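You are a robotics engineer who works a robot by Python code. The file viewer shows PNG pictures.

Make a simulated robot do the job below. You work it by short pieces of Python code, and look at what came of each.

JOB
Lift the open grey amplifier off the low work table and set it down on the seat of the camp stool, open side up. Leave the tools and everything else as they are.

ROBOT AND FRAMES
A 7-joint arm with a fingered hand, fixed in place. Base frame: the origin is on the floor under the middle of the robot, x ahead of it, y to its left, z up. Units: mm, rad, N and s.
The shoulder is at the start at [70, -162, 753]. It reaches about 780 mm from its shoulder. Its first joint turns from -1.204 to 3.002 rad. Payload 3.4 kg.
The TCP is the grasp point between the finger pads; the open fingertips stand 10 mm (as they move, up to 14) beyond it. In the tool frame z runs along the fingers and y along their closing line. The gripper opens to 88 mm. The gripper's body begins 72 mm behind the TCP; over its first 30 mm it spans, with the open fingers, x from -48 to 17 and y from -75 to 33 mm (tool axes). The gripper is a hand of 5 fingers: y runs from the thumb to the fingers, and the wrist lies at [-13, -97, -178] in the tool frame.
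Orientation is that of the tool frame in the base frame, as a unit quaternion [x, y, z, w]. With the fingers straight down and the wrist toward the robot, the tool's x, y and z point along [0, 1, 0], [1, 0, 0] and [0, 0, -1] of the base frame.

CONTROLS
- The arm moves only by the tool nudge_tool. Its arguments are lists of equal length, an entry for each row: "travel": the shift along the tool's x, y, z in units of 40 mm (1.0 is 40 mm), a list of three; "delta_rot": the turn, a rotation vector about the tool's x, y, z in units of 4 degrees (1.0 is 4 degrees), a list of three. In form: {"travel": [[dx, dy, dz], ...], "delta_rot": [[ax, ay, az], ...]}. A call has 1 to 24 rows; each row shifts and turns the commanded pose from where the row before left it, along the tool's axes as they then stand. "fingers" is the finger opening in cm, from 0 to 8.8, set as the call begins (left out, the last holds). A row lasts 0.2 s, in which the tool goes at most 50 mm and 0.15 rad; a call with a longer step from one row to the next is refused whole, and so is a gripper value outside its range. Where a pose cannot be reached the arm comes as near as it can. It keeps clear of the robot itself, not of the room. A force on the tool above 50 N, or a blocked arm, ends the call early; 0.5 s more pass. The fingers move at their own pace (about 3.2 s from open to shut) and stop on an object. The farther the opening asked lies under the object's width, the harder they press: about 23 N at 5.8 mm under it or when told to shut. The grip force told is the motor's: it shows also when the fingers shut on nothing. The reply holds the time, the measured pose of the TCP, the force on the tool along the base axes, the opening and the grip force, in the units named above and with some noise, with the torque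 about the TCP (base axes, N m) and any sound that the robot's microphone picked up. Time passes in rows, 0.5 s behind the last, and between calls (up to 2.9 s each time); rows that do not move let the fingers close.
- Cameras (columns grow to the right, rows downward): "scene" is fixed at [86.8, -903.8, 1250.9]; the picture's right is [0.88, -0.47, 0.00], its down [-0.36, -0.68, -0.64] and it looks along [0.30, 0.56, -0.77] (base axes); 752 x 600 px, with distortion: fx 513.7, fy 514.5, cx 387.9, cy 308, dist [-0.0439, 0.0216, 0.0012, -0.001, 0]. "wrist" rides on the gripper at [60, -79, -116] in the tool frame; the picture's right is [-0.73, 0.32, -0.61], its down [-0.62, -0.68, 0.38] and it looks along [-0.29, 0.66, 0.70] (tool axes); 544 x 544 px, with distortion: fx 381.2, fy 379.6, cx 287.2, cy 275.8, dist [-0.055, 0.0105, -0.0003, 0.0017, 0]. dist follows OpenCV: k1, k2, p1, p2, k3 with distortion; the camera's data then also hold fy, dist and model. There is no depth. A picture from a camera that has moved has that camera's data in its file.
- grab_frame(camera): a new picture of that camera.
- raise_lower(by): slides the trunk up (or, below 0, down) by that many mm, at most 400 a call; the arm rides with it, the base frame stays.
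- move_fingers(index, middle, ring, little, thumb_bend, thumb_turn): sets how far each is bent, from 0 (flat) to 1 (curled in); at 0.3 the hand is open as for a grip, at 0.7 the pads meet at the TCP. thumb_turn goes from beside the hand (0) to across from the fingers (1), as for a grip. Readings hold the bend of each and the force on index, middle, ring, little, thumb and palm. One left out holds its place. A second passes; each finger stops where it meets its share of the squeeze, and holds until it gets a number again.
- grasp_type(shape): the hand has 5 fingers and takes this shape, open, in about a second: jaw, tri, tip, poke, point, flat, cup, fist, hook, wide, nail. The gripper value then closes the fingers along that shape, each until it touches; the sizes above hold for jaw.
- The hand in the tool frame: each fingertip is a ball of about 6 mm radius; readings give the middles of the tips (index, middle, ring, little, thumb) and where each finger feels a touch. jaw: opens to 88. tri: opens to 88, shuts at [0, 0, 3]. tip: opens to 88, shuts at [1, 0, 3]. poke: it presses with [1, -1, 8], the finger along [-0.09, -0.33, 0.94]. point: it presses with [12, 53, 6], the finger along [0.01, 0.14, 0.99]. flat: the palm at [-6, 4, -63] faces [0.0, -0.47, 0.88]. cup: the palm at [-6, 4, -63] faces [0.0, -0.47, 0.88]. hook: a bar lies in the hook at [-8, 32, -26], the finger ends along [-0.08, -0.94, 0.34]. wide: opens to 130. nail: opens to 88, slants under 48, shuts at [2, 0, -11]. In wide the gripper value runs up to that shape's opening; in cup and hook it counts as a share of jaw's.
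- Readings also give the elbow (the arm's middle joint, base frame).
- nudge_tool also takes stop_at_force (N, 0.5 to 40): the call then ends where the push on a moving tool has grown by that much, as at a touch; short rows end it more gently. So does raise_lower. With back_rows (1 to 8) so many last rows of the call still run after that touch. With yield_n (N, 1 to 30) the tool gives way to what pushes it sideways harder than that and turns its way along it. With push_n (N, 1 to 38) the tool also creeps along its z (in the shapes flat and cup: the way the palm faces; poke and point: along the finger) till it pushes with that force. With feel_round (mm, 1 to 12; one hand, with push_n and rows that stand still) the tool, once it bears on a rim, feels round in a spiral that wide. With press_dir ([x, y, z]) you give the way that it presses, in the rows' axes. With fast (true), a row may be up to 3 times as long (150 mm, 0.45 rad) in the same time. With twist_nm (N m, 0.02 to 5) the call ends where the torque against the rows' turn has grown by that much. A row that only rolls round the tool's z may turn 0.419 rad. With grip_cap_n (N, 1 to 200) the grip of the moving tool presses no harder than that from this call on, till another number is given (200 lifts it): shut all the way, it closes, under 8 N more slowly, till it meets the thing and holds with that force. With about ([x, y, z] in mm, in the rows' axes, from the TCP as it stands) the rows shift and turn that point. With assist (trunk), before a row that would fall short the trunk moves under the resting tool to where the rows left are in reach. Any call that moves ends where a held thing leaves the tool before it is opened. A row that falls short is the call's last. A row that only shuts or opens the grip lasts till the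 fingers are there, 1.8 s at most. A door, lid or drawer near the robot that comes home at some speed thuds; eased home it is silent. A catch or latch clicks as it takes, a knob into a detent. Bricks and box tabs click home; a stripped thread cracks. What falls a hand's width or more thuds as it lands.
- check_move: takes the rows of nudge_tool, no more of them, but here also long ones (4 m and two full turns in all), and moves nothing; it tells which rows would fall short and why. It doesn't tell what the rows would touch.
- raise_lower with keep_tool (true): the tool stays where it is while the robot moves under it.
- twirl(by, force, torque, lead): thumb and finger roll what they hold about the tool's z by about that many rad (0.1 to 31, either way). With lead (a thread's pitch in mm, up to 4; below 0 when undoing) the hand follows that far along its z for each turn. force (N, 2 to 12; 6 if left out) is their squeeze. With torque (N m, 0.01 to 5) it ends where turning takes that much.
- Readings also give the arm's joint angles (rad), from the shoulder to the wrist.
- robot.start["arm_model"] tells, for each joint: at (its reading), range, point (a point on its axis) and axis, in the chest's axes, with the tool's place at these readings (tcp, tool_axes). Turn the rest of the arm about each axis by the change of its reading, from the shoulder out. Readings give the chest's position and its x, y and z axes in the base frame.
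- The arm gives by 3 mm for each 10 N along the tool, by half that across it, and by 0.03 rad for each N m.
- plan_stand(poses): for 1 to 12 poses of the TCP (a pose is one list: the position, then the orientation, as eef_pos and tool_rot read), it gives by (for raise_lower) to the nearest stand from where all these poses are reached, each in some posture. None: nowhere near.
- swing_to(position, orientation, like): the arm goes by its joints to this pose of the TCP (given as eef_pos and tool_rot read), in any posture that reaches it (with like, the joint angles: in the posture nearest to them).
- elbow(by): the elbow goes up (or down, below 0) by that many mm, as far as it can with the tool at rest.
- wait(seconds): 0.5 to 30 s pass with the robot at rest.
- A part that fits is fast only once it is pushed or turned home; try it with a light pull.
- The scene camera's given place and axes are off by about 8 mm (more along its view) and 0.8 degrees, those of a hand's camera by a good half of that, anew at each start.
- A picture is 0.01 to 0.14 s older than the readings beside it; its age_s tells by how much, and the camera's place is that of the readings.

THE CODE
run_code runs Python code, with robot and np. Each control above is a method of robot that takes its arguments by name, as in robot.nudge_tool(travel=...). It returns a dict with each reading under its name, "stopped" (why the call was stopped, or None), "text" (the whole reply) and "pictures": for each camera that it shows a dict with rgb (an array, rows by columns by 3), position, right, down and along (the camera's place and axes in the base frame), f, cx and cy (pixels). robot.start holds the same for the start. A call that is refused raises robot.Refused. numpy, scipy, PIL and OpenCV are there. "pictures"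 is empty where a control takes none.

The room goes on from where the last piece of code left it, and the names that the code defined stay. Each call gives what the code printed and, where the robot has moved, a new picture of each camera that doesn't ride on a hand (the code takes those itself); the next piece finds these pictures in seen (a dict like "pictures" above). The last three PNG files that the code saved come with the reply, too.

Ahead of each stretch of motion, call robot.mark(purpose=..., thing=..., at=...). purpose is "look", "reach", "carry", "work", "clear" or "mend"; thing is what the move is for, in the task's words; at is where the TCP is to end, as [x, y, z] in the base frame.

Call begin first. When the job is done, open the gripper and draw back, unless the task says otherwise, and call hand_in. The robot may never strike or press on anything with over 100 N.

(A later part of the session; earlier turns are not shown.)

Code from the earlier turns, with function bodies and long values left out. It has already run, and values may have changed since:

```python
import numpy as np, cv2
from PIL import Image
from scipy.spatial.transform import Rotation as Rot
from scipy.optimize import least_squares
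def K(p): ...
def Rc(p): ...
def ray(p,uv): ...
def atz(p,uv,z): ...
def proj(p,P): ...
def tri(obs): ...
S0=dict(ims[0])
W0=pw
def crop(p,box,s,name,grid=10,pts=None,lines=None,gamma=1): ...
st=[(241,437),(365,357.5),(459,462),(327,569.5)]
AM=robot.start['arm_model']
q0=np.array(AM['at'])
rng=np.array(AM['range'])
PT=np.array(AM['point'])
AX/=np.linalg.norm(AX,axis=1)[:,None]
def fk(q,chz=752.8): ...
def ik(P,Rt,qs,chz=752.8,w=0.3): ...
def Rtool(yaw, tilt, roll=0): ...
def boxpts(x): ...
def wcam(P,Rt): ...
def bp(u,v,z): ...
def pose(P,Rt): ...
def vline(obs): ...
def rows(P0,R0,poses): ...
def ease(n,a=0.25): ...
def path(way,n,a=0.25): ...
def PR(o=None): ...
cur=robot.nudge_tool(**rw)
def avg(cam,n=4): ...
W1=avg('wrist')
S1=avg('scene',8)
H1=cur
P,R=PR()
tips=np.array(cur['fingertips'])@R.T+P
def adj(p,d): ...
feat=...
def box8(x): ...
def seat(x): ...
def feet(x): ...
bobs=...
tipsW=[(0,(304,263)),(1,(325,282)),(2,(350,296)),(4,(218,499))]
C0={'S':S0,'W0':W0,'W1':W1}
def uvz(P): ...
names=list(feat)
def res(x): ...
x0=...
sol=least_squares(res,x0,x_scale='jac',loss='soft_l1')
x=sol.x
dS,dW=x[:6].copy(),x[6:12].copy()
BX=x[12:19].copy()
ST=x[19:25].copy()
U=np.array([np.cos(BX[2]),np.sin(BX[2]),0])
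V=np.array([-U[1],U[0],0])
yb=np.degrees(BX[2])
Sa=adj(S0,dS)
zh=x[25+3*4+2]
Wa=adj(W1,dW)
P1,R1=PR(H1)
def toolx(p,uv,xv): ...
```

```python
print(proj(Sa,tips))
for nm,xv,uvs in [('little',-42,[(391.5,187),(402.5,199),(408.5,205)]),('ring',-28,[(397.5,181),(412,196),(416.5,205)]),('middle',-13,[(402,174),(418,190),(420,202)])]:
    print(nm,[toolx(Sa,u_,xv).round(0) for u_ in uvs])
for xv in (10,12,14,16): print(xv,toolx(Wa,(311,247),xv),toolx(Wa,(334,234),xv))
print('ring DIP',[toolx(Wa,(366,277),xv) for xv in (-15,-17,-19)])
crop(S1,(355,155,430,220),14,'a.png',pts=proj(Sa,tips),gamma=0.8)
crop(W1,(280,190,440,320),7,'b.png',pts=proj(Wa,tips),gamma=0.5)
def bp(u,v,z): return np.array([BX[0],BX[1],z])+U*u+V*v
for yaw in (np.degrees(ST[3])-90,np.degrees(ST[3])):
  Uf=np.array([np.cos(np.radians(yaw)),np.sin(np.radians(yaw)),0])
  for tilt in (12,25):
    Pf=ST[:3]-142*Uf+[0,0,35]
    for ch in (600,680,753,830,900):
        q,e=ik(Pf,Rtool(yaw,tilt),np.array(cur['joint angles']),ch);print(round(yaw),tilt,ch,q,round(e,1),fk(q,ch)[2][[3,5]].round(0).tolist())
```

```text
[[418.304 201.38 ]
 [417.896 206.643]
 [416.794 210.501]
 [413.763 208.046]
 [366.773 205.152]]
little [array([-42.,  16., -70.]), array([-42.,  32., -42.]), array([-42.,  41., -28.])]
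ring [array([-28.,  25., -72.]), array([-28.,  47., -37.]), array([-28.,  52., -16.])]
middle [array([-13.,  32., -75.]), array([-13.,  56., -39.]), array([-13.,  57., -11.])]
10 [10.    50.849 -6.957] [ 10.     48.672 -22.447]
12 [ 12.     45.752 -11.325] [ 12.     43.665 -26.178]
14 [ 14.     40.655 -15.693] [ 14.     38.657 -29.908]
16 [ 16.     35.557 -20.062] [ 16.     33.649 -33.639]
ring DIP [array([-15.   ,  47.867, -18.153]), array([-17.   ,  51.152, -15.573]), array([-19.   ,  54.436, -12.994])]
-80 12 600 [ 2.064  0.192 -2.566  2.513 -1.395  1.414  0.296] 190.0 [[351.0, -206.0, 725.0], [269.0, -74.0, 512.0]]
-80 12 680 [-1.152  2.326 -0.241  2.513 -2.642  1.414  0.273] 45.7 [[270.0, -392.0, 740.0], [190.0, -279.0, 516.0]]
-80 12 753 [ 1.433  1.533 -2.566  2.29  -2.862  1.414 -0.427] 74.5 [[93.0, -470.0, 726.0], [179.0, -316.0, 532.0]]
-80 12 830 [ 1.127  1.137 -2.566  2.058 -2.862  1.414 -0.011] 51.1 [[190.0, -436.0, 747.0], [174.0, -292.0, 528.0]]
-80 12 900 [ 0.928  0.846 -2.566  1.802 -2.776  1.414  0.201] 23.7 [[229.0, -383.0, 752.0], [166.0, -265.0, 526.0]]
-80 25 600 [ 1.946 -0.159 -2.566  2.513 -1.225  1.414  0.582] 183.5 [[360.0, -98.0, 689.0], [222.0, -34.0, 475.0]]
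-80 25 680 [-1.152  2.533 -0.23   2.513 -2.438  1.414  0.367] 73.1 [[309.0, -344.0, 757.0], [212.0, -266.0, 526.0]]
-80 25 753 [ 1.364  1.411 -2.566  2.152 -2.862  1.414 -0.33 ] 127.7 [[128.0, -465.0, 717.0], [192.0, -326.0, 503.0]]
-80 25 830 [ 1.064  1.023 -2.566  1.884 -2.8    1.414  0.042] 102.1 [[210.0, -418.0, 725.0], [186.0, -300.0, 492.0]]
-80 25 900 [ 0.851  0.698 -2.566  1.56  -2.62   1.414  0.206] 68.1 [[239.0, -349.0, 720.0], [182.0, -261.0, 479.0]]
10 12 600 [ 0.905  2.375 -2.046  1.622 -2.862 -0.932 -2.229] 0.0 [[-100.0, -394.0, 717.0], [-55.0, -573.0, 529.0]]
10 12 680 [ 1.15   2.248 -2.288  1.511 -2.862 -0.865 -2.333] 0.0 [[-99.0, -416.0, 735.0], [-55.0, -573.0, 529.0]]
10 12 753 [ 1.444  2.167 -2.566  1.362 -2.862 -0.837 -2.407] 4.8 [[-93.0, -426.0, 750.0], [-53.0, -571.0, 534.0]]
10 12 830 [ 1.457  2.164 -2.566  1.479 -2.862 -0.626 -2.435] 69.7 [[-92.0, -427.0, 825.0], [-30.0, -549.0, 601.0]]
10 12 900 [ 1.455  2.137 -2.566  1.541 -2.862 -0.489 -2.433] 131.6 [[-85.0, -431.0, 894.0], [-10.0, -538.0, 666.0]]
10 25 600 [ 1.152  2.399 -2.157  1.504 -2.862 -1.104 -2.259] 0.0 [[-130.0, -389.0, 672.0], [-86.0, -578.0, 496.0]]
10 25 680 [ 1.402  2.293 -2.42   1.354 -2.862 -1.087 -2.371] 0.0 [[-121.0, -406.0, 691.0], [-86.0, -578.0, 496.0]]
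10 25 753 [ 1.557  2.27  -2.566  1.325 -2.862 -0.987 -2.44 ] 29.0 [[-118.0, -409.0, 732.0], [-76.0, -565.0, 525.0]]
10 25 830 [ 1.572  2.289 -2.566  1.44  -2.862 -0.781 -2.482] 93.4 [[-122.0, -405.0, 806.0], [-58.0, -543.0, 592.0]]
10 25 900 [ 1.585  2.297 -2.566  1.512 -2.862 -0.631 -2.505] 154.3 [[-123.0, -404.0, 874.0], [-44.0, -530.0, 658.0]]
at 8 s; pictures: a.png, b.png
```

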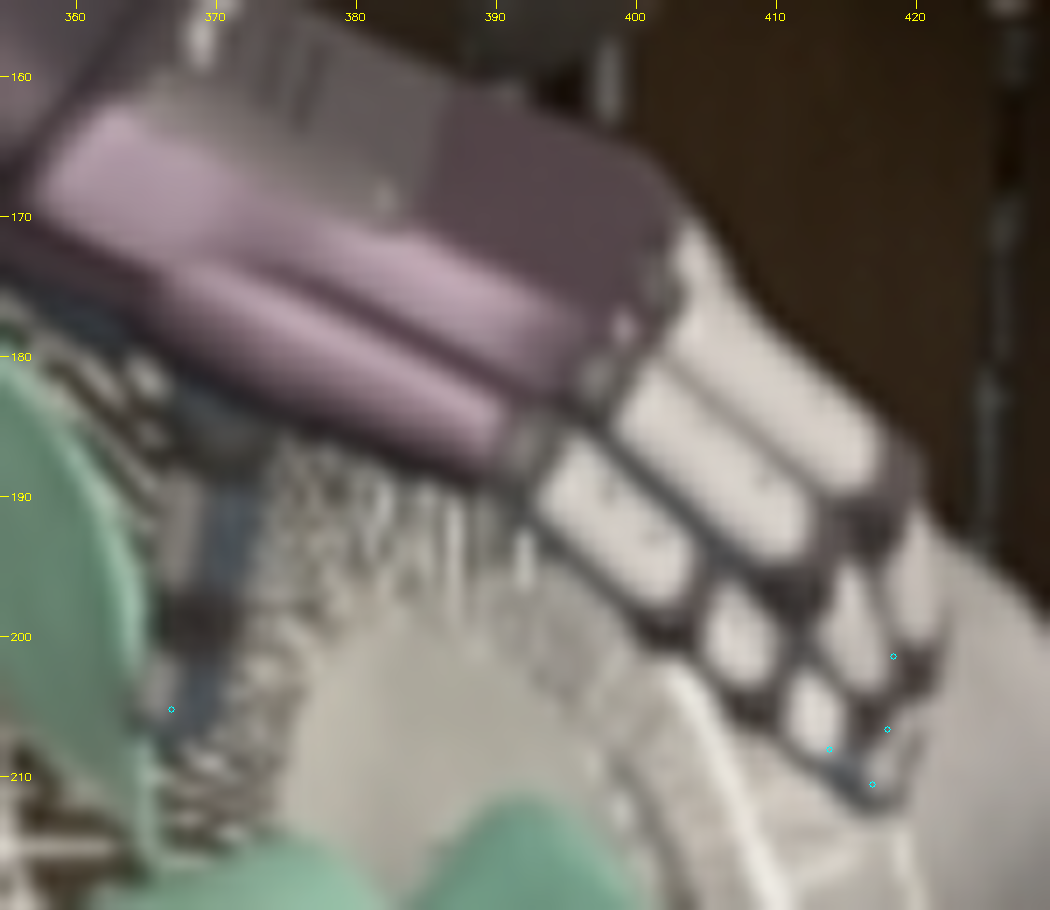

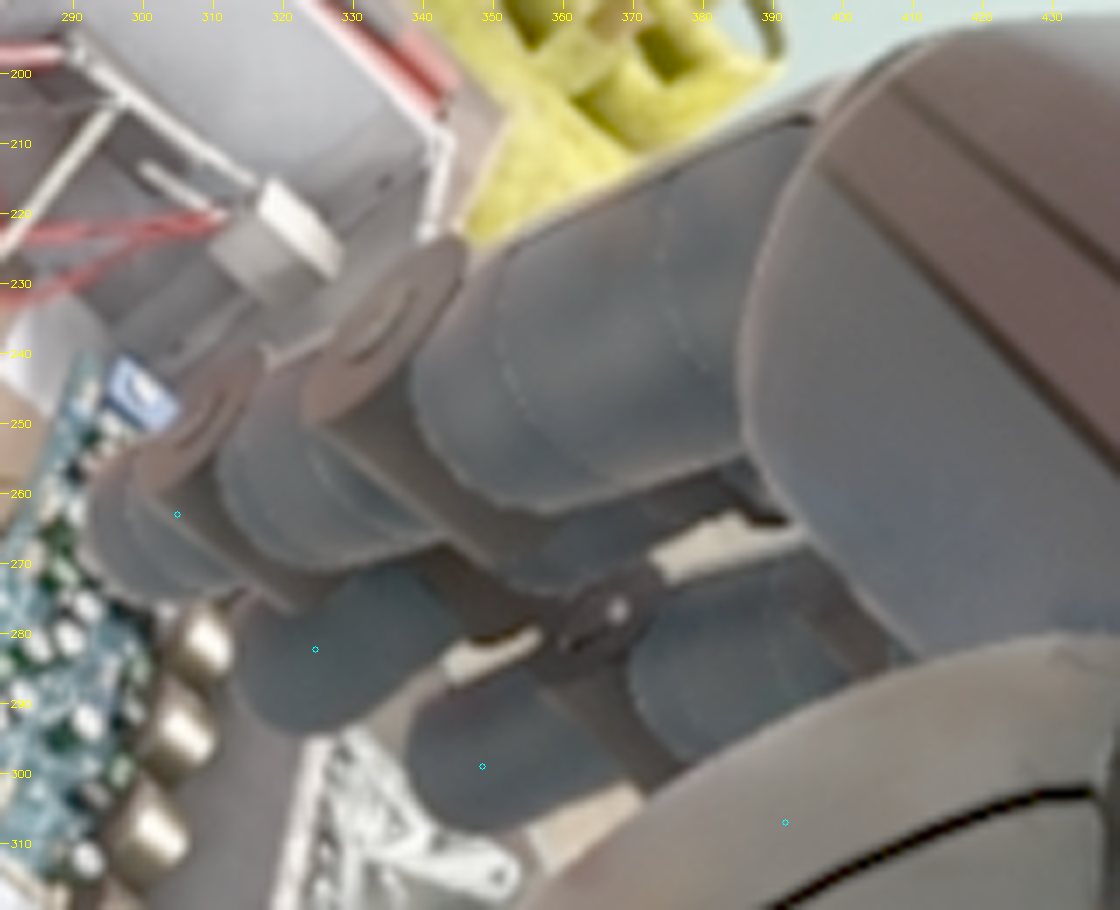

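```python
W0a=adj(W0,dW)
ringS=[(360,160.5),(343,166),(333,183),(331.5,205),(336,232),(348,260),(368,283),(390,289),(407,281),(415,260),(414,230),(405,203),(390,180),(375,165)]
ringW1=[(0,297),(22,310),(39,340),(37,365),(25,386)]
ringW0=[(290,522),(270,492),(100,452),(30,446)]
def ring(x,n=360):
    nrm=np.array([np.cos(x[3])*np.cos(x[4]),np.sin(x[3])*np.cos(x[4]),np.sin(x[4])]);a=np.cross([0,0,1],nrm);a/=np.linalg.norm(a);b=np.cross(nrm,a);t=np.linspace(0,2*np.pi,n)
    return x[:3]+x[5]*(np.outer(np.cos(t),a)+np.outer(np.sin(t),b))
def rres(x):
    Rg=ring(x,2000);r=[]
    for c,L,s in[(Sa,ringS,1),(Wa,ringW1,3),(W0a,ringW0,5)]:
        D=Rg-c['position'];D/=np.linalg.norm(D,axis=1)[:,None]
        for uv in L: r.append(np.min(np.linalg.norm(D-ray(c,uv),axis=1))*c['f']/s)
    return r
fr=least_squares(rres,[515,-28,395,0.15,0,150],x_scale=[10,10,10,.05,.05,10],diff_step=1e-3);print(fr.x,fr.fun.round(1))
RG=ring(fr.x)
for th in (15,22,28,35):
    Rt=Rtool(yb,th);Pg=bp(21,118,467)
    for nm,t in [('cam',[60,-79,-116]),('camback',[64,-89,-127]),('wrist',[-13,-97,-178]),('heel',[0,-60,-100])]:
        X=Pg+Rt@np.array(t);print(th,nm,X.round(0),np.linalg.norm(RG-X,axis=1).min().round(0))
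P,R=PR()
th=26
for yaw in (np.degrees(ST[3])-90,np.degrees(ST[3])):
    Uf=np.array([np.cos(np.radians(yaw)),np.sin(np.radians(yaw)),0]);Pf=ST[:3]-121*Uf+[0,0,37]
    way=[(bp(21,118,560),Rtool(yb,th)),(bp(21,118,467),Rtool(yb,th)),(bp(21,118,520),Rtool(yb,th)),(bp(-30,-20,530),Rtool((yb*2+yaw)/3,th)),(Pf+[0,0,130],Rtool(yaw,th)),(Pf,Rtool(yaw,th))]
    print(yaw,robot.check_move(**rows(P,R,way))['text'])
    for ch in (650,700,950,1000,1050):
        q=np.array(cur['joint angles']);E=[]
        for p_,R_ in path([(P,R)]+way,24):
            q,e=ik(p_,R_,q,ch);E.append(int(e))
        print(ch,E,q)
```

```text
[509.748 -29.553 383.631   0.198  -0.181 166.447] [0.2 0.1 0.1 0.7 0.4 0.3 0.9 0.7 0.4 0.2 0.3 0.  0.4 0.9 1.2 0.1 0.3 0.1 0.3 0.  0.8 0.5 0.7]
15 cam [ 520. -153.  559.] 62.0
15 camback [ 512. -142.  567.] 67.0
15 wrist [ 450. -191.  614.] 159.0
15 heel [ 502. -214.  548.] 101.0
22 cam [ 512. -146.  545.] 56.0
22 camback [ 503. -135.  551.] 61.0
22 wrist [ 436. -181.  596.] 154.0
22 heel [ 495. -209.  537.] 96.0
28 cam [ 506. -142.  532.] 54.0
28 camback [ 497. -130.  537.] 60.0
28 wrist [ 426. -173.  579.] 151.0
28 heel [ 489. -205.  527.] 92.0
35 cam [ 500. -138.  517.] 54.0
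35 camback [ 491. -126.  520.] 62.0
35 wrist [ 416. -166.  557.] 150.0
35 heel [ 484. -201.  515.] 89.0
-80.3898222042493 would fall short: row 4, 5, 6 (row 4: joint 3, 6 at its end (1 is at the shoulder); short by 124.0 mm and 0.227 rad; another posture of the arm reaches the last pose; with assist the robot looks for a place from which the rows are in reach)
fingertips at the last pose, as now bent (base frame): [[205.0, -440.0, 397.0], [192.0, -444.0, 396.0], [178.0, -445.0, 399.0], [163.0, -438.0, 413.0], [186.0, -353.0, 354.0]]
650 [0, 0, 0, 0, 0, 0, 0, 0, 0, 0, 23, 56, 89, 19, 54, 84, 104, 110, 107, 98, 83, 70, 63, 61] [-1.152  2.566 -0.31   2.513 -2.478  1.414  0.424]
700 [0, 0, 0, 0, 0, 0, 0, 0, 0, 0, 25, 52, 80, 15, 48, 76, 94, 97, 90, 76, 62, 61, 65, 68] [-1.152  2.495 -0.311  2.513 -2.552  1.414  0.393]
950 [0, 0, 0, 0, 0, 0, 0, 0, 0, 0, 0, 20, 38, 59, 78, 93, 100, 100, 95, 82, 65, 49, 38, 32] [ 0.708  0.572 -2.566  1.32  -2.58   1.414  0.24 ]
1000 [0, 0, 0, 0, 0, 0, 0, 0, 0, 0, 0, 5, 23, 44, 62, 75, 81, 80, 73, 56, 36, 17, 4, 0] [ 0.577  0.443 -2.56   1.093 -2.531  1.403  0.242]
1050 [0, 0, 0, 0, 0, 0, 2, 8, 22, 33, 54, 74, 89, 104, 116, 122, 123, 119, 108, 82, 52, 28, 12, 4] [ 0.153  0.141 -1.953  0.035 -2.862  0.978 -0.145]
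9.610177795750696 would fall short: row 4, 5, 6 (row 4: joint 3, 5 at its end (1 is at the shoulder); short by 83.0 mm and 0.157 rad; another posture of the arm reaches the last pose; with assist the robot looks for a place from which the rows are in reach)
fingertips at the last pose, as now bent (base frame): [[137.0, -524.0, 397.0], [140.0, -537.0, 397.0], [141.0, -551.0, 400.0], [135.0, -566.0, 413.0], [49.0, -544.0, 355.0]]
650 [0, 0, 0, 0, 0, 0, 0, 0, 0, 0, 0, 0, 0, 0, 0, 0, 0, 0, 0, 0, 0, 0, 0, 0] [ 1.111  2.211 -2.348  1.471 -2.577 -1.114 -2.521]
700 [0, 0, 0, 0, 0, 0, 0, 0, 0, 0, 0, 0, 0, 0, 0, 0, 0, 0, 0, 0, 0, 0, 0, 0] [ 1.42   2.214 -2.51   1.353 -2.737 -1.066 -2.466]
950 [0, 0, 0, 0, 0, 0, 0, 0, 22, 68, 111, 0, 0, 0, 0, 4, 4, 0, 0, 0, 10, 28, 41, 47] [-0.292  0.805 -1.527  0.201 -1.833 -1.411 -2.603]
1000 [0, 0, 0, 0, 0, 0, 0, 0, 25, 71, 115, 153, 0, 0, 0, 0, 0, 0, 2, 16, 38, 58, 71, 78] [-0.218  0.751 -1.878  0.201 -1.516 -1.353 -2.658]
1050 [0, 0, 0, 0, 0, 0, 14, 22, 46, 85, 126, 161, 198, 231, 258, 279, 294, 307, 321, 321, 319, 316, 315, 315] [-0.003  0.312 -2.566  0.035 -2.862  0.804 -0.411]
at 8 s; pictures: scene
```

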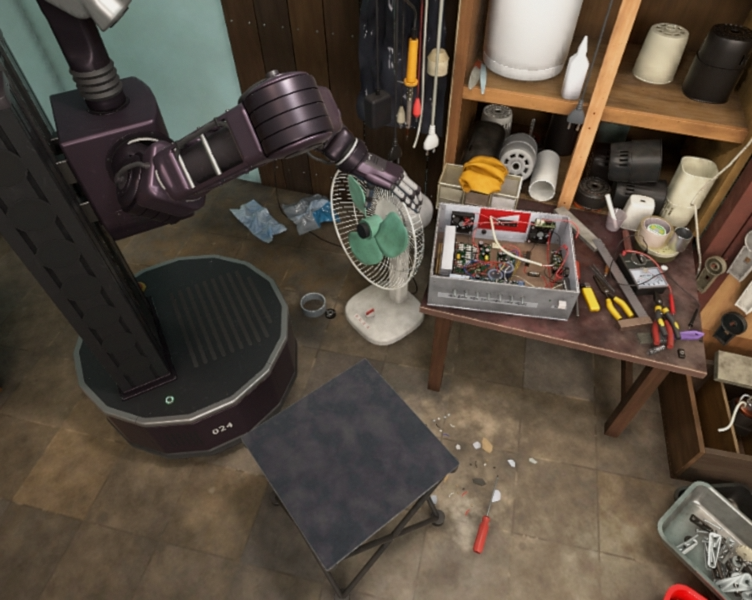

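```python
def ikl(P,Rt,qs,chz=752.8,step=0.25):
    lo=np.maximum(rng[:,0],qs-step);hi=np.minimum(rng[:,1],qs+step)
    def f(q):
        p,R,_=fk(q,chz)
        return np.r_[p-P,300*Rot.from_matrix(R@Rt.T).as_rotvec(),1.0*(q-qs)]
    r=least_squares(f,np.clip(qs,lo+1e-4,hi-1e-4),bounds=(lo,hi),max_nfev=25)
    return r.x,np.linalg.norm(r.fun[:6])
yf=np.degrees(ST[3]);Uf=np.array([np.cos(ST[3]),np.sin(ST[3]),0])
def carry(th,via,ymid,z=515):
    Pf=ST[:3]-121*Uf;Pf[2]=z
    return [(bp(21,118,z),Rtool(yb,th)),(np.r_[via,z],Rtool(ymid,th)),(Pf,Rtool(yf,th))]
for th in (26,):
  for via in [(400,-450),(400,-520),(330,-420)]:
    for ymid in (-35,-20,-5,8):
        way=carry(th,via,ymid)
        ps=[(bp(21,118,560),Rtool(yb,th)),(bp(21,118,467),Rtool(yb,th)),way[0]]+path(way,20,a=0.05)
        print(th,via,ymid,robot.check_move(**rows(P,R,ps))['text'].split('\n')[0][:230])
```

```text
26 (400, -450) -35 would fall short: row 7, 8, 9, 10, 11, 12, 13, 14, 15, 16, 17, 18, 19, 20, 21, 22 (row 7: joint 3, 5 at its end (1 is at the shoulder); short by 12.0 mm and 0.017 rad; another posture of the arm reaches the last pose; with assist 
26 (400, -450) -20 would fall short: row 6, 7, 8, 9, 10, 11, 12, 13, 14, 15, 16, 17, 18, 19, 20, 21, 22, 23 (row 6: joint 3, 5 at its end (1 is at the shoulder); short by 10.0 mm and 0.017 rad; another posture of the arm reaches the last pose; with 
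26 (400, -450) -5 would fall short: row 6, 7, 8, 9, 10, 11, 12, 13, 14, 15, 16, 17, 18, 19, 20, 21, 22, 23 (row 6: joint 3, 5 at its end (1 is at the shoulder); short by 23.0 mm and 0.052 rad; another posture of the arm reaches the last pose; with 
26 (400, -450) 8 would fall short: row 6, 7, 8, 9, 10, 11, 12, 13, 14, 15, 16, 17, 18, 19, 20, 21, 22, 23 (row 6: joint 3, 5 at its end (1 is at the shoulder); short by 33.0 mm and 0.105 rad; another posture of the arm reaches the last pose; with 
26 (400, -520) -35 would fall short: row 7, 8, 9, 10, 11, 12, 13, 14, 15, 17, 18, 19, 20, 21, 22, 23 (row 7: joint 3, 5 at its end (1 is at the shoulder); short by 21.0 mm and 0.017 rad; another posture of the arm reaches the last pose; with assist 
26 (400, -520) -20 would fall short: row 6, 7, 8, 9, 10, 11, 12, 13, 16, 17, 18, 19, 20, 21, 22, 23 (row 6: joint 3, 5 at its end (1 is at the shoulder); short by 11.0 mm and 0.017 rad; another posture of the arm reaches the last pose; with assist t
26 (400, -520) -5 would fall short: row 6, 7, 8, 9, 10, 11, 12, 13, 14, 15, 16, 17, 18, 19, 20, 21, 22, 23 (row 6: joint 3, 5 at its end (1 is at the shoulder); short by 31.0 mm and 0.052 rad; another posture of the arm reaches the last pose; with 
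26 (400, -520) 8 would fall short: row 6, 7, 8, 9, 10, 11, 12, 13, 14, 15, 16, 17, 18, 19, 20, 21, 22, 23 (row 6: joint 3, 5 at its end (1 is at the shoulder); short by 41.0 mm and 0.087 rad; another posture of the arm reaches the last pose; with 
26 (330, -420) -35 would fall short: row 6, 7, 8, 9, 10, 11, 12, 13, 14, 15, 16, 17, 18, 19, 20, 21, 22, 23 (row 6: joint 3, 6 at its end (1 is at the shoulder); short by 10.0 mm and 0.017 rad; another posture of the arm reaches the last pose; with 
26 (330, -420) -20 would fall short: row 7, 8, 9, 10, 11, 12, 13, 14, 15, 16, 17, 18, 19, 20, 21, 22, 23 (row 7: joint 3, 5, 6 at its end (1 is at the shoulder); short by 30.0 mm and 0.035 rad; another posture of the arm reaches the last pose; with 
26 (330, -420) -5 would fall short: row 6, 7, 8, 9, 10, 11, 12, 13, 14, 15, 16, 17, 18, 19, 20, 21, 22, 23 (row 6: joint 3, 5 at its end (1 is at the shoulder); short by 16.0 mm and 0.035 rad; another posture of the arm reaches the last pose; with 
26 (330, -420) 8 would fall short: row 6, 7, 8, 9, 10, 11, 12, 13, 14, 15, 16, 17, 18, 19, 20, 21, 22, 23 (row 6: joint 3, 5 at its end (1 is at the shoulder); short by 26.0 mm and 0.07 rad; another posture of the arm reaches the last pose; with a
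at 8 s; pictures: scene
```

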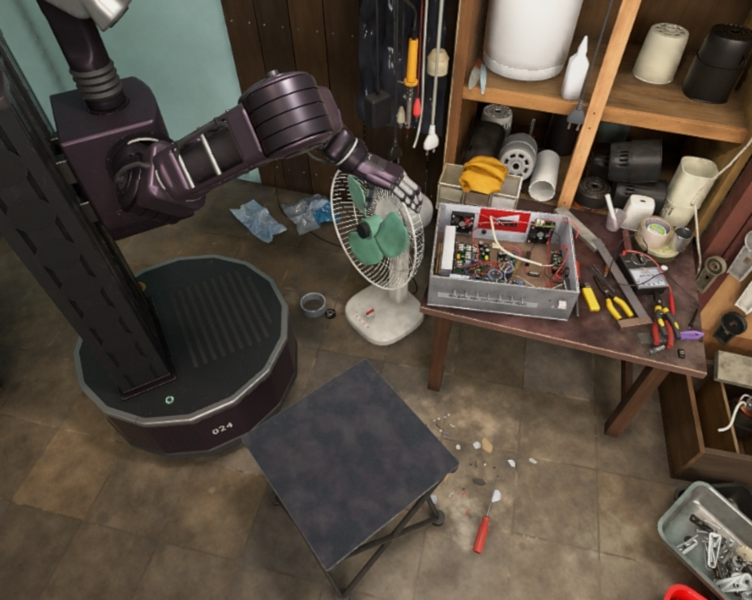

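```python
Sh=PT[1];Wr=PT[5];RT0=np.array(AM['tool_axes']).T;wt=RT0.T@(Wr-np.array(AM['tcp']))
def rv(a,t): return Rot.from_rotvec(np.outer(np.atleast_1d(t),a))
q4g=np.linspace(rng[3,0],rng[3,1],400);W4=rv(AX[3],q4g-q0[3]).apply(Wr-PT[3])+PT[3];d4=np.linalg.norm(W4-Sh,axis=1);i4=d4.argmax();print(d4.max(),q4g[i4],d4[-1])
def pk1(a,p,q):
    pp=p-np.outer(p@a,a);qq=q-np.outer(q@a,a);return np.arctan2(np.cross(pp,qq)@a,(pp*qq).sum(1))
def dec(Rm,a,b,c):
    n=len(Rm);qv=Rm.apply(c);p=np.tile(c,(n,1));ab=a@b
    al=(ab*(p@b)-qv@a)/(ab*ab-1);be=(ab*(qv@a)-p@b)/(ab*ab-1);cr=np.cross(a,b)
    g=np.sqrt(np.maximum(0,(1-al**2-be**2-2*al*be*ab)/(cr@cr)));out=[]
    for s in(1,-1):
        z=np.outer(al,a)+np.outer(be,b)+s*np.outer(g,cr);t2=pk1(b,p,z);t1=pk1(a,z,qv)
        R3=(rv(a,t1)*rv(b,t2)).inv()*Rm;t3=pk1(c,np.tile(b,(n,1)),R3.apply(b));out.append(np.c_[t1,t2,t3])
    return out
mid=rng.mean(1);NS=72;SW=np.arange(NS)*2*np.pi/NS
def allik(P,Rt,chz):
    W=np.array(P)+Rt@wt-[0.5,-1.1,chz];d=np.linalg.norm(W-Sh)
    if d>d4.max() or d<d4[-1]: return None,np.full((4,NS),-1.),None
    q4=np.interp(d,d4[i4:][::-1],q4g[i4:][::-1]);R4=rv(AX[3],q4-q0[3])[0];w4=R4.apply(Wr-PT[3])+PT[3]-Sh
    def fr_(a,b):
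        a=a/np.linalg.norm(a);b=b-a*(a@b);b/=np.linalg.norm(b);return np.c_[a,b,np.cross(a,b)]
    Rb=Rot.from_matrix(fr_(W-Sh,np.array([0,0,1.]))@fr_(w4,PT[3]-Sh).T);Rs=rv((W-Sh)/d,SW)*Rb
    A=dec(Rs,*AX[:3]);B=dec((Rs*R4).inv()*Rot.from_matrix(Rt@RT0.T),*AX[4:])
    Q=np.array([np.c_[a,np.full(NS,q4-q0[3]),b]+q0 for a in A for b in B]);Q=(Q-mid+np.pi)%(2*np.pi)-np.pi+mid
    M=np.minimum(Q-rng[:,0],rng[:,1]-Q).min(2)
    return Q,M,Rs.apply(PT[3]-Sh)+Sh+[0.5,-1.1,chz]
Q,M,E=allik(P,R,754.7);k=np.unravel_index(np.linalg.norm(Q-cur['joint angles'],axis=2).argmin(),M.shape);print(k,Q[k],E[k[1]])
def chart(ps,chs):
    im=np.zeros((NS,len(ps),3),np.uint8)
    col=np.array([[255,0,0],[0,255,0],[0,0,255],[120,120,120]])
    for i,(p_,R_) in enumerate(ps):
        _,M,_=allik(p_,R_,chs[i] if np.ndim(chs) else chs)
        im[:,i]=np.clip(((M>0)*(0.5+0.5*(M>0.1))).T@col,0,255)
    return im
th=26;T=[]
for yfin,via,ymid in [(yf,(400,-480),-25),(yf,(400,-520),-45),(yf-90,(420,-380),-55)]:
    row=[]
    Uq=np.array([np.cos(np.radians(yfin)),np.sin(np.radians(yfin)),0]);Pf=ST[:3]-121*Uq+[0,0,37]
    ps=path([(P,R),(bp(21,118,467),Rtool(yb,th))],6,.01)+path([(bp(21,118,500),Rtool(yb,th)),(np.r_[via,500],Rtool(ymid,th)),(np.r_[Pf[:2],480],Rtool(yfin,th))],24,.01)+path([(np.r_[Pf[:2],480],Rtool(yfin,th)),(Pf,Rtool(yfin,th))],5,.01)
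    for ch in (520,580,640,700,753,820,900,970):
        a=cv2.resize(chart(ps,ch),None,fx=4,fy=4,interpolation=cv2.INTER_NEAREST);a=cv2.copyMakeBorder(a,16,2,2,2,cv2.BORDER_CONSTANT,value=(255,255,255));cv2.putText(a,f'{ch} y{yfin:.0f}',(4,12),0,.4,(0,0,0),1);row.append(a)
    T.append(np.hstack(row))
Image.fromarray(np.vstack(T)).save('a.png')
```

```text
572.8422775057526 0.2026185714285714 234.9259015202871
(np.int64(1), np.int64(10)) [ 2.425  0.696 -2.562  2.307 -2.091  1.302 -0.93 ] [ 249.845 -348.09   925.836]
at 8 s; pictures: a.png
```

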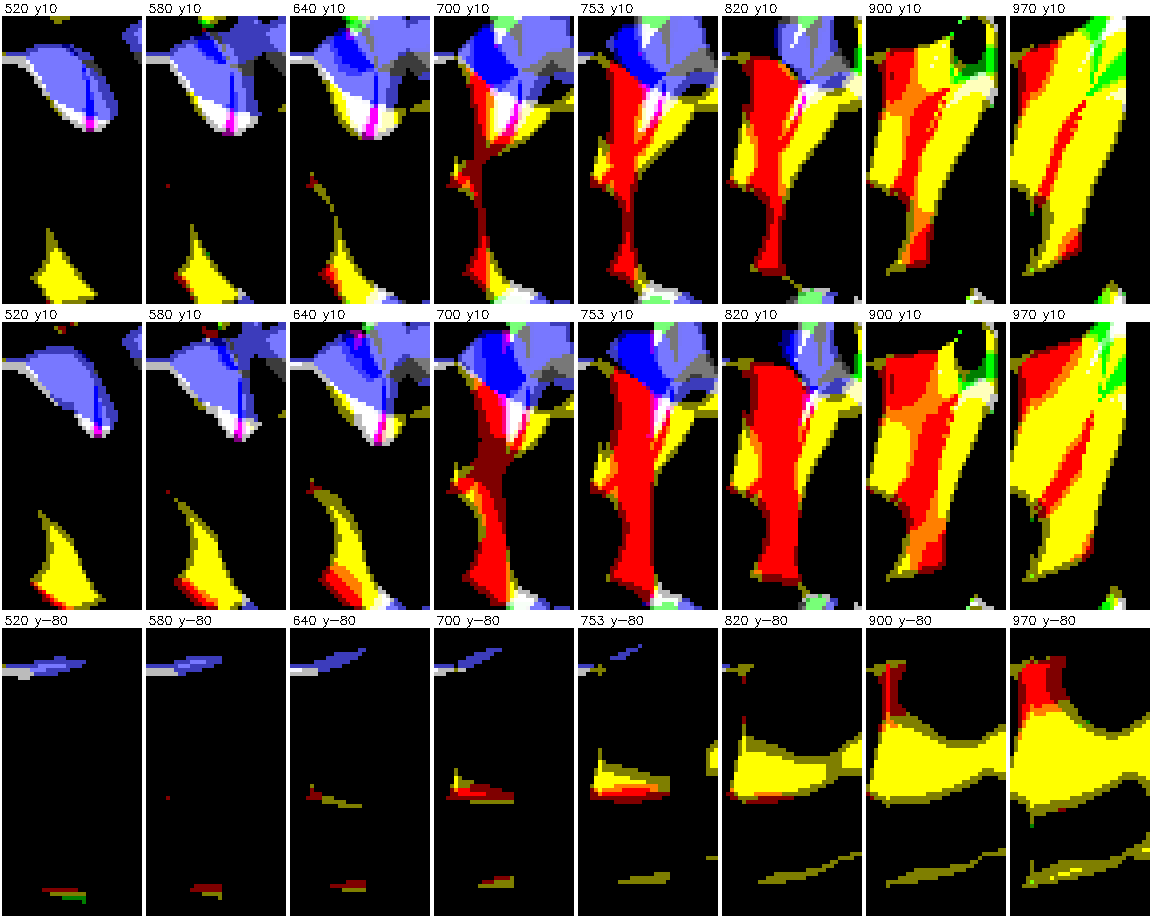

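```python
qc=np.array(cur['joint angles'])
for ch in (860,900):
  for nm,(p_,R_) in [('pre',(bp(15,118,575),Rtool(yb,26))),('grasp',(bp(21,118,467),Rtool(yb,26))),('place',(Pf,Rtool(yf-90,26)))]:
    Q,M,E=allik(p_,R_,ch)
    for b in (0,1):
        idx=[k for k in range(18,42) if M[b,k]>0]
        if idx:
            k=idx[np.argmax(M[b,idx])];print(ch,nm,b,idx[0]*5,idx[-1]*5,k*5,Q[b,k],E[k].round(0))
# joint interpolation
for ch in (860,900):
    Q,M,E=allik(bp(15,118,575),Rtool(yb,26),ch)
    for b in (0,1):
        idx=[k for k in range(18,42) if M[b,k]>0]
        if not idx: continue
        k=idx[np.argmax(M[b,idx])];print(ch,b)
        for t in np.linspace(0,1,7):
            p_,R_,pts=fk(qc+(Q[b,k]-qc)*t,ch);print('  ',p_.round(0),pts[5].round(0),pts[3].round(0))
```

```text
860 pre 0 155 205 190 [ 0.317 -0.12   0.146  1.839 -0.623 -1.115  0.413] [ 193. -130.  577.]
860 pre 1 155 205 190 [ 0.317 -0.12   0.146  1.839  2.519  1.114 -2.728] [ 193. -130.  577.]
860 grasp 0 90 205 175 [ 0.228  0.063 -0.031  1.521 -0.701 -0.919  0.879] [ 168. -181.  566.]
860 grasp 1 115 205 175 [ 0.228  0.063 -0.031  1.521  2.441  0.919 -2.263] [ 168. -181.  566.]
860 place 0 125 180 155 [-0.586 -0.064  0.317  1.893 -1.042 -1.016  1.585] [ -78. -151.  588.]
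860 place 1 125 180 155 [-0.586 -0.064  0.317  1.893  2.1    1.015 -1.556] [ -78. -151.  588.]
900 pre 0 135 205 185 [ 0.26  -0.055  0.089  1.747 -0.639 -1.04   0.569] [ 177. -148.  609.]
900 pre 1 135 205 185 [ 0.26  -0.055  0.089  1.747  2.502  1.04  -2.573] [ 177. -148.  609.]
900 grasp 0 90 205 165 [ 0.24   0.159 -0.178  1.367 -0.743 -0.892  1.132] [ 170. -206.  610.]
900 grasp 1 105 205 170 [ 0.233  0.109 -0.106  1.367  2.371  0.851 -2.065] [ 169. -193.  608.]
900 place 0 120 185 150 [-0.55   0.003  0.249  1.703 -1.102 -1.021  1.77 ] [ -68. -170.  622.]
900 place 1 120 185 150 [-0.55   0.003  0.249  1.703  2.04   1.021 -1.372] [ -68. -170.  622.]
860 0
   [ 463. -225.  724.] [ 354. -160.  883.] [ 249. -348. 1032.]
   [420.   5. 695.] [360. -70. 874.] [ 317. -306.  981.]
   [330. 181. 795.] [350.  -2. 881.] [ 360. -264.  903.]
   [329. 206. 983.] [355.  21. 902.] [ 369. -225.  811.]
   [ 474.   69. 1069.] [392.  -8. 900.] [ 343. -190.  717.]
   [ 619. -131.  904.] [436. -81. 833.] [ 283. -159.  635.]
   [ 564. -261.  575.] [ 425. -172.  692.] [ 193. -129.  577.]
860 1
   [ 463. -225.  724.] [ 354. -160.  883.] [ 249. -348. 1032.]
   [328. -76. 673.] [360. -70. 874.] [ 317. -306.  981.]
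   [177.  41. 783.] [350.  -2. 881.] [ 360. -264.  903.]
   [176.  34. 998.] [355.  21. 901.] [ 369. -225.  811.]
   [ 369.  -95. 1082.] [392.  -8. 900.] [ 343. -190.  717.]
   [ 563. -227.  893.] [436. -81. 833.] [ 283. -159.  635.]
   [ 564. -261.  575.] [ 425. -172.  693.] [ 193. -129.  577.]
900 0
   [ 463. -225.  764.] [ 354. -160.  923.] [ 249. -348. 1072.]
   [428.  -3. 731.] [365. -74. 910.] [ 317. -309. 1017.]
   [352. 172. 820.] [362.  -9. 912.] [ 358. -270.  937.]
   [364. 207. 991.] [373.  15. 923.] [ 366. -234.  842.]
   [ 507.   82. 1064.] [410. -12. 911.] [ 336. -202.  747.]
   [ 638. -117.  897.] [448. -82. 836.] [ 271. -174.  665.]
   [ 564. -261.  575.] [ 425. -172.  692.] [ 177. -148.  609.]
900 1
   [ 463. -225.  764.] [ 354. -160.  923.] [ 249. -348. 1072.]
   [333. -76. 710.] [365. -74. 910.] [ 317. -309. 1017.]
   [192.  49. 817.] [362.  -9. 912.] [ 358. -270.  937.]
   [ 203.   54. 1028.] [373.  15. 923.] [ 366. -234.  842.]
   [ 401.  -72. 1105.] [410. -12. 911.] [ 336. -202.  747.]
   [ 587. -214.  903.] [448. -82. 836.] [ 271. -174.  665.]
   [ 564. -261.  575.] [ 425. -172.  693.] [ 177. -148.  609.]
at 8 s; pictures: none, as the robot has not moved
```

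```python
import heapq,time
def search(th,ch,zc=505,viaC=(520,-560),marg=0.02):
    C0_=bp(142.7,113,zc);C1=np.r_[ST[:2],zc-30]
    cs=[C0_]+[p[0] for p in path([(C0_,np.eye(3)),(np.r_[viaC,zc],np.eye(3)),(C1,np.eye(3))],20,.01)]
    yaws=yb+np.arange(-12,13)*5.15
    G={}
    for i,c in enumerate(cs):
        for j,y in enumerate(yaws):
            Uq=np.array([np.cos(np.radians(y)),np.sin(np.radians(y)),0]);Q,M,E=allik(c-121*Uq,Rtool(y,th),ch)
            G[i,j]=Q[M>marg] if Q is not None else np.zeros((0,7))
    qs,_=ik(bp(21,113,zc),Rtool(yb,th),qc,ch)
    if not len(G[0,12]): return None
    k=np.abs(G[0,12]-qs).max(1).argmin()
    if np.abs(G[0,12][k]-qs).max()>0.6: return None
    pq=[(0,(0,12,k),None)];done={}
    while pq:
        d,n,par=heapq.heappop(pq)
        if n in done: continue
        done[n]=(d,par);q=G[n[:2]][n[2]]
        for di in(-1,0,1):
            for dj in(-1,0,1):
                m=(n[0]+di,n[1]+dj)
                if m in G and len(G[m]):
                    dd=np.abs(G[m]-q).max(1)
                    for kk in np.nonzero(dd<0.4)[0]:
                        if m+(kk,) not in done: heapq.heappush(pq,(d+dd[kk]+0.05,m+(kk,),n))
    return G,done,yaws
t0=time.time()
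for th in (12,26):
  for ch in (560,660,753,850,950):
    o=search(th,ch)
    if o is None: print(th,ch,None);continue
    G,done,yaws=o
    print(th,ch,[(i,int(min(yaws[n[1]] for n in done if n[0]==i)),int(max(yaws[n[1]] for n in done if n[0]==i))) for i in range(0,21,2) if any(n[0]==i for n in done)])
print(time.time()-t0)
```

```text
12 560 [(0, -57, 9), (2, -62, 0), (4, -67, -5), (6, -72, -11), (8, -83, -16), (10, -83, -16), (12, -88, -16), (14, -93, -21), (16, -93, -21), (18, -93, -26)]
12 660 [(0, -67, 24), (2, -67, 24), (4, -72, 24), (6, -78, 24), (8, -88, 24), (10, -93, 24), (12, -98, 24), (14, -98, 24), (16, -98, 24), (18, -98, 24), (20, -26, 24)]
12 753 [(0, -72, 24), (2, -83, 24), (4, -88, 19), (6, -93, 14), (8, -93, 14), (10, -93, 19), (12, -98, 24), (14, -98, 24), (16, -98, 24), (18, -98, 24), (20, -16, 24)]
12 850 [(0, -78, 24), (2, -83, 24), (4, -88, 24), (6, -93, 19), (8, -98, 14), (10, -98, 19), (12, -98, 19), (14, -36, 24), (16, -41, 24), (18, -47, 24), (20, -52, 19)]
12 950 [(0, -67, -31), (2, -72, -36), (4, -78, -41), (6, -83, -47), (8, -88, -52), (10, -98, -57), (12, -98, -62), (14, -98, -67), (16, -98, -72)]
26 560 [(0, -41, 24), (2, -52, 24), (4, -57, 24), (6, -67, 24), (8, -72, 19), (10, -78, 19), (12, -72, 24), (14, -72, 24), (16, -31, 19), (18, -31, 19), (20, 0, 14)]
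26 660 [(0, -36, 24), (2, -47, 24), (4, -62, 24), (6, -67, 24), (8, -78, 19), (10, -78, 24), (12, -78, 24), (14, -78, 24), (16, -31, 24), (18, -16, 24), (20, -16, 19)]
26 753 [(0, -41, -31), (2, -41, -36), (4, -47, -47), (6, -52, -52)]
26 850 [(0, -62, -36), (2, -72, -41), (4, -88, -52), (6, -93, -57), (8, -62, -62)]
26 950 None
18.631521224975586
at 8 s; pictures: none, as the robot has not moved
```

```python
for th,ch,marg in [(26,640,0.02),(26,640,0.07),(26,600,0.04),(20,640,0.05),(26,680,0.05)]:
    o=search(th,ch,marg=marg)
    if o is None: print(th,ch,marg,None);continue
    G,done,yaws=o
    ends=[n for n in done if n[0]==20 and n[1]==21]
    print(th,ch,marg,len(ends))
    if not ends: continue
    n=min(ends,key=lambda n:done[n][0]);L=[]
    while n: L.append(n);n=done[n][1]
    for n in L[::-1][::2]: print('  ',n[0],int(yaws[n[1]]),G[n[:2]][n[2]],fk(G[n[:2]][n[2]],ch)[2][3].round(0))
for th in (20,26,32):
  for ch in (620,650,680,753):
    q,e=ik(bp(21,115,467),Rtool(yb,th),qc,ch);print(th,ch,q,round(e,1))
```

```text
26 640 0.02 8
   0 -36 [ 2.21   0.677 -2.533  2.    -2.424  1.334 -0.967] [ 285. -343.  772.]
   2 -26 [ 2.166  1.257 -2.346  2.091 -2.681  1.146 -1.483] [ 176. -450.  688.]
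   4 -26 [ 2.218  1.511 -2.313  2.063 -2.66   1.02  -1.752] [ 113. -469.  649.]
   6 -21 [ 1.766  1.736 -1.803  1.983 -2.487  0.749 -2.108] [  48. -471.  629.]
   8 -21 [ 1.681  1.863 -1.716  1.982 -2.384  0.653 -2.245] [   9. -466.  629.]
   10 -21 [ 1.649  1.997 -1.685  2.056 -2.329  0.613 -2.32 ] [ -31. -455.  629.]
   12 -16 [ 1.265  2.158 -1.526  2.051 -2.144  0.263 -2.452] [ -71. -435.  686.]
   14 -11 [ 0.931  2.306 -1.538  2.012 -2.307 -0.175 -2.263] [ -79. -410.  752.]
   16 0 [ 0.863  2.352 -1.682  1.82  -2.579 -0.619 -2.117] [ -83. -401.  766.]
   18 4 [ 0.892  2.405 -1.838  1.723 -2.659 -0.876 -2.167] [ -99. -390.  767.]
   20 9 [ 0.997  2.468 -1.977  1.611 -2.817 -1.098 -2.177] [-126. -375.  753.]
26 640 0.07 None
26 600 0.04 7
   0 -36 [ 2.272  0.727 -2.449  1.999 -2.353  1.364 -1.103] [ 269. -354.  740.]
   2 -36 [ 2.244  1.055 -2.347  2.051 -2.496  1.365 -1.349] [ 215. -421.  691.]
   4 -36 [ 2.093  1.354 -2.085  2.069 -2.575  1.329 -1.634] [ 155. -458.  634.]
   6 -31 [ 2.096  1.631 -1.991  2.064 -2.525  1.12  -1.958] [  82. -472.  594.]
   8 -26 [ 1.69   1.822 -1.583  2.043 -2.372  0.879 -2.184] [  21. -468.  594.]
   10 -16 [ 1.182  2.04  -1.288  1.97  -1.974  0.407 -2.535] [ -34. -450.  651.]
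   12 -16 [ 1.04   2.214 -1.309  2.051 -1.945  0.217 -2.516] [ -68. -426.  689.]
   14 -11 [ 0.765  2.388 -1.405  2.015 -2.297 -0.25  -2.152] [ -70. -394.  752.]
   16 0 [ 0.79   2.423 -1.58   1.826 -2.61  -0.657 -2.003] [ -82. -387.  750.]
   18 4 [ 0.813  2.471 -1.744  1.732 -2.659 -0.92  -2.086] [ -97. -376.  751.]
   20 9 [ 0.912  2.524 -1.886  1.625 -2.798 -1.145 -2.115] [-123. -363.  738.]
20 640 0.05 8
   0 -36 [ 2.195  0.733 -2.448  1.952 -2.318  1.29  -1.111] [ 279. -355.  764.]
   2 -36 [ 2.025  1.104 -2.152  2.    -2.479  1.357 -1.426] [ 221. -427.  697.]
   4 -31 [ 2.015  1.419 -2.069  2.019 -2.512  1.163 -1.748] [ 140. -464.  659.]
   6 -21 [ 1.593  1.695 -1.596  1.931 -2.297  0.811 -2.232] [  60. -472.  640.]
   8 -16 [ 1.34   1.845 -1.411  1.859 -2.004  0.573 -2.566] [  16. -467.  658.]
   10 -16 [ 1.082  1.995 -1.297  1.933 -1.962  0.405 -2.533] [ -17. -455.  695.]
   12 -16 [ 0.95   2.159 -1.329  2.02  -1.979  0.222 -2.476] [ -47. -434.  732.]
   14 -11 [ 0.675  2.32  -1.415  1.995 -2.224 -0.22  -2.232] [ -46. -407.  791.]
   16 0 [ 0.629  2.353 -1.598  1.825 -2.462 -0.64  -2.155] [ -47. -401.  800.]
   18 9 [ 0.756  2.343 -1.767  1.623 -2.715 -0.955 -2.116] [ -69. -403.  779.]
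   20 9 [ 0.872  2.461 -1.935  1.652 -2.801 -1.043 -2.18 ] [-108. -377.  776.]
26 680 0.05 None
20 620 [ 2.212  0.653 -2.566  1.947 -2.326  1.22  -0.996] 0.0
20 650 [ 2.128  0.648 -2.566  1.934 -2.395  1.228 -0.934] 0.0
20 680 [ 2.042  0.637 -2.566  1.91  -2.459  1.232 -0.876] 0.0
20 753 [ 1.831  0.593 -2.566  1.806 -2.591  1.227 -0.749] 0.0
26 620 [ 2.176  0.644 -2.566  1.991 -2.45   1.323 -0.904] 0.0
26 650 [ 2.089  0.636 -2.566  1.972 -2.513  1.336 -0.847] 0.0
26 680 [ 2.001  0.623 -2.566  1.942 -2.571  1.345 -0.794] 0.0
26 753 [ 1.787  0.575 -2.566  1.822 -2.687  1.346 -0.679] 0.0
32 620 [ 2.136  0.636 -2.566  2.013 -2.558  1.414 -0.842] 3.9
32 650 [ 2.049  0.629 -2.566  1.98  -2.613  1.414 -0.798] 7.0
32 680 [ 1.961  0.617 -2.566  1.939 -2.664  1.414 -0.754] 9.0
32 753 [ 1.745  0.563 -2.566  1.804 -2.766  1.414 -0.643] 9.3
at 8 s; pictures: none, as the robot has not moved
```

```python
th=24;Rg=Rtool(yb,th);Ppre=bp(12,115,580)
P,R=PR();rw=rows(P,R,path([(P,R),(Ppre,Rg)],6,a=.35))
c=robot.check_move(**rw)['text'];print(c)
if c.startswith('every'):
    robot.mark(purpose='reach',thing='open grey amplifier',at=bp(12,115,465).round().tolist())
    cur=robot.nudge_tool(**rw);print(cur['text']);P,R=PR();print(uvz(P),Rot.from_matrix(R@Rg.T).as_rotvec())
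    W2=avg('wrist');H2=cur;W2a=adj(W2,dW);B=box8(BX)
    seg=lambda a,b:np.linspace(a,b,12)
    L=[proj(W2a,seg(B[i],B[j])) for i,j in[(0,1),(1,2),(2,3),(3,0)]]
    hs=[bp(19,51,493),bp(42,51,493),bp(42,183,493),bp(19,183,493)]
    crop(W2,(0,0,544,544),2,'a.png',grid=40,lines=L,pts=proj(W2a,hs))
```

```text
every row is in reach
fingertips at the last pose, as now bent (base frame): [[600.0, -286.0, 597.0], [593.0, -298.0, 597.0], [583.0, -309.0, 600.0], [569.0, -314.0, 613.0], [525.0, -236.0, 557.0]]
time_s: 9.4
eef_pos: [560.4, -263.6, 578.8]
tool_rot: [0.875, 0.437, 0.089, 0.188]
force: [0.0, -0.3, -0.7]
wrist_torque: [0.01, -0.01, -0.01]
grip_width: 87.8
finger_force: 0.1
shape: jaw
bend: [0.3, 0.3, 0.3, 0.3, 0.3, 0.97]
finger forces: [0.1, 0.0, 0.0, 0.0, 0.0, 0.0]
fingertips: [[5.4, 49.9, 1.9], [-8.7, 50.4, 3.2], [-23.0, 50.1, 0.7], [-35.7, 47.9, -15.7], [-0.1, -50.8, 1.0]]
joint angles: [2.133, 0.639, -2.56, 1.998, -2.45, 1.332, -0.881]
elbow: [299.7, -333.4, 870.4]
joints allow a turn about the tool's z of: [0.175, -1.222]
trunk travel left (down, up): [-240.0, 700.0]
chest position: [0.5, -2.0, 754.2]
chest axes: [[1.0, 0.0, -0.0008], [0.0, 1.0, 0.0017], [0.0008, -0.0017, 1.0]]
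[ 13.444 113.36  578.8  ] [-0.007  0.005 -0.004]
at 9 s; pictures: scene, a.png
```

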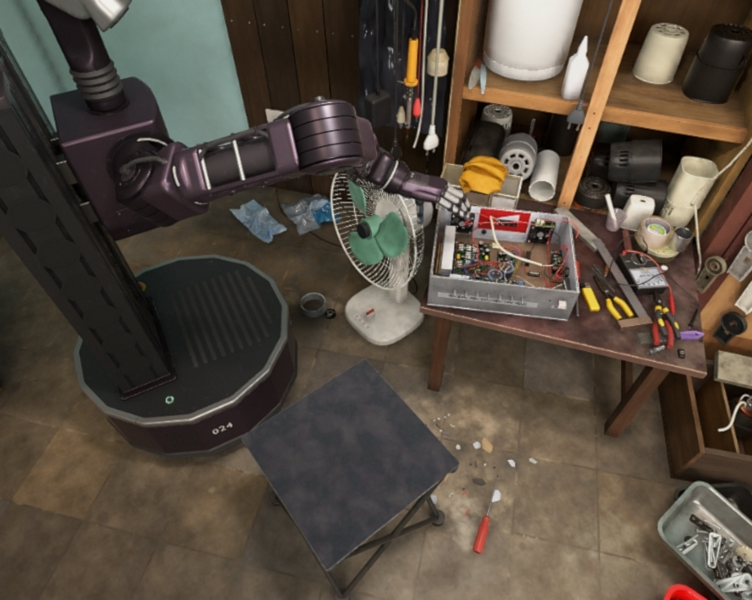

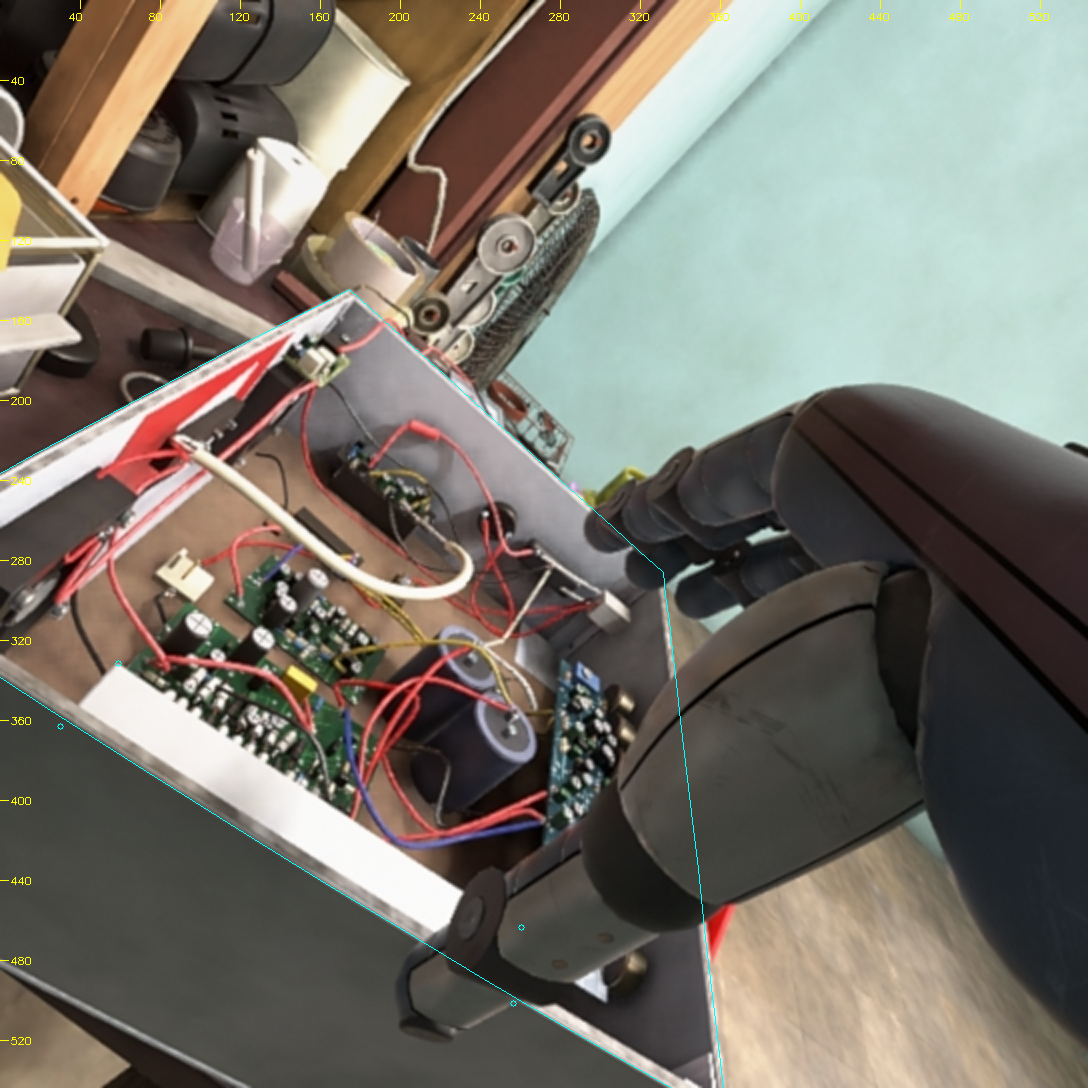

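```python
cur=robot.raise_lower(by=-112,stop_at_force=4);print(cur['text']);P,R=PR();print(uvz(P),Rot.from_matrix(R@Rg.T).as_rotvec())
print(uvz(np.array(cur['fingertips'])@R.T+P))
def wshot(name='a.png'):
    Wn=avg('wrist',2);crop(Wn,(0,0,544,544),2,name,grid=40,gamma=0.7);return Wn
W3=wshot();H3=cur
```

```text
time_s: 17.0
eef_pos: [560.3, -263.2, 465.6]
tool_rot: [0.875, 0.437, 0.09, 0.188]
force: [0.4, 0.1, -0.2]
wrist_torque: [0.0, 0.02, -0.01]
grip_width: 87.9
finger_force: 0.1
shape: jaw
bend: [0.3, 0.3, 0.3, 0.3, 0.3, 0.97]
finger forces: [0.4, 0.0, 0.0, 0.0, 0.0, 0.0]
fingertips: [[5.5, 50.1, 2.3], [-8.7, 50.4, 3.2], [-23.0, 50.1, 0.7], [-35.7, 47.9, -15.7], [-0.1, -50.8, 1.0]]
joint angles: [2.122, 0.641, -2.557, 1.997, -2.459, 1.335, -0.88]
elbow: [300.6, -333.9, 757.4]
trunk travel left (down, up): [-128.0, 812.0]
chest position: [0.1, -1.2, 642.7]
chest axes: [[1.0, 0.0, -0.0008], [0.0, 1.0, 0.0017], [0.0008, -0.0017, 1.0]]
[ 13.124 113.62  465.6  ] [-0.006  0.003 -0.003]
[[ 59.828 119.096 483.885]
 [ 60.423 104.89  483.283]
 [ 59.085  90.609 485.54 ]
 [ 50.35   78.033 499.705]
 [-32.856 113.52  443.979]]
at 17 s; pictures: scene, a.png
```

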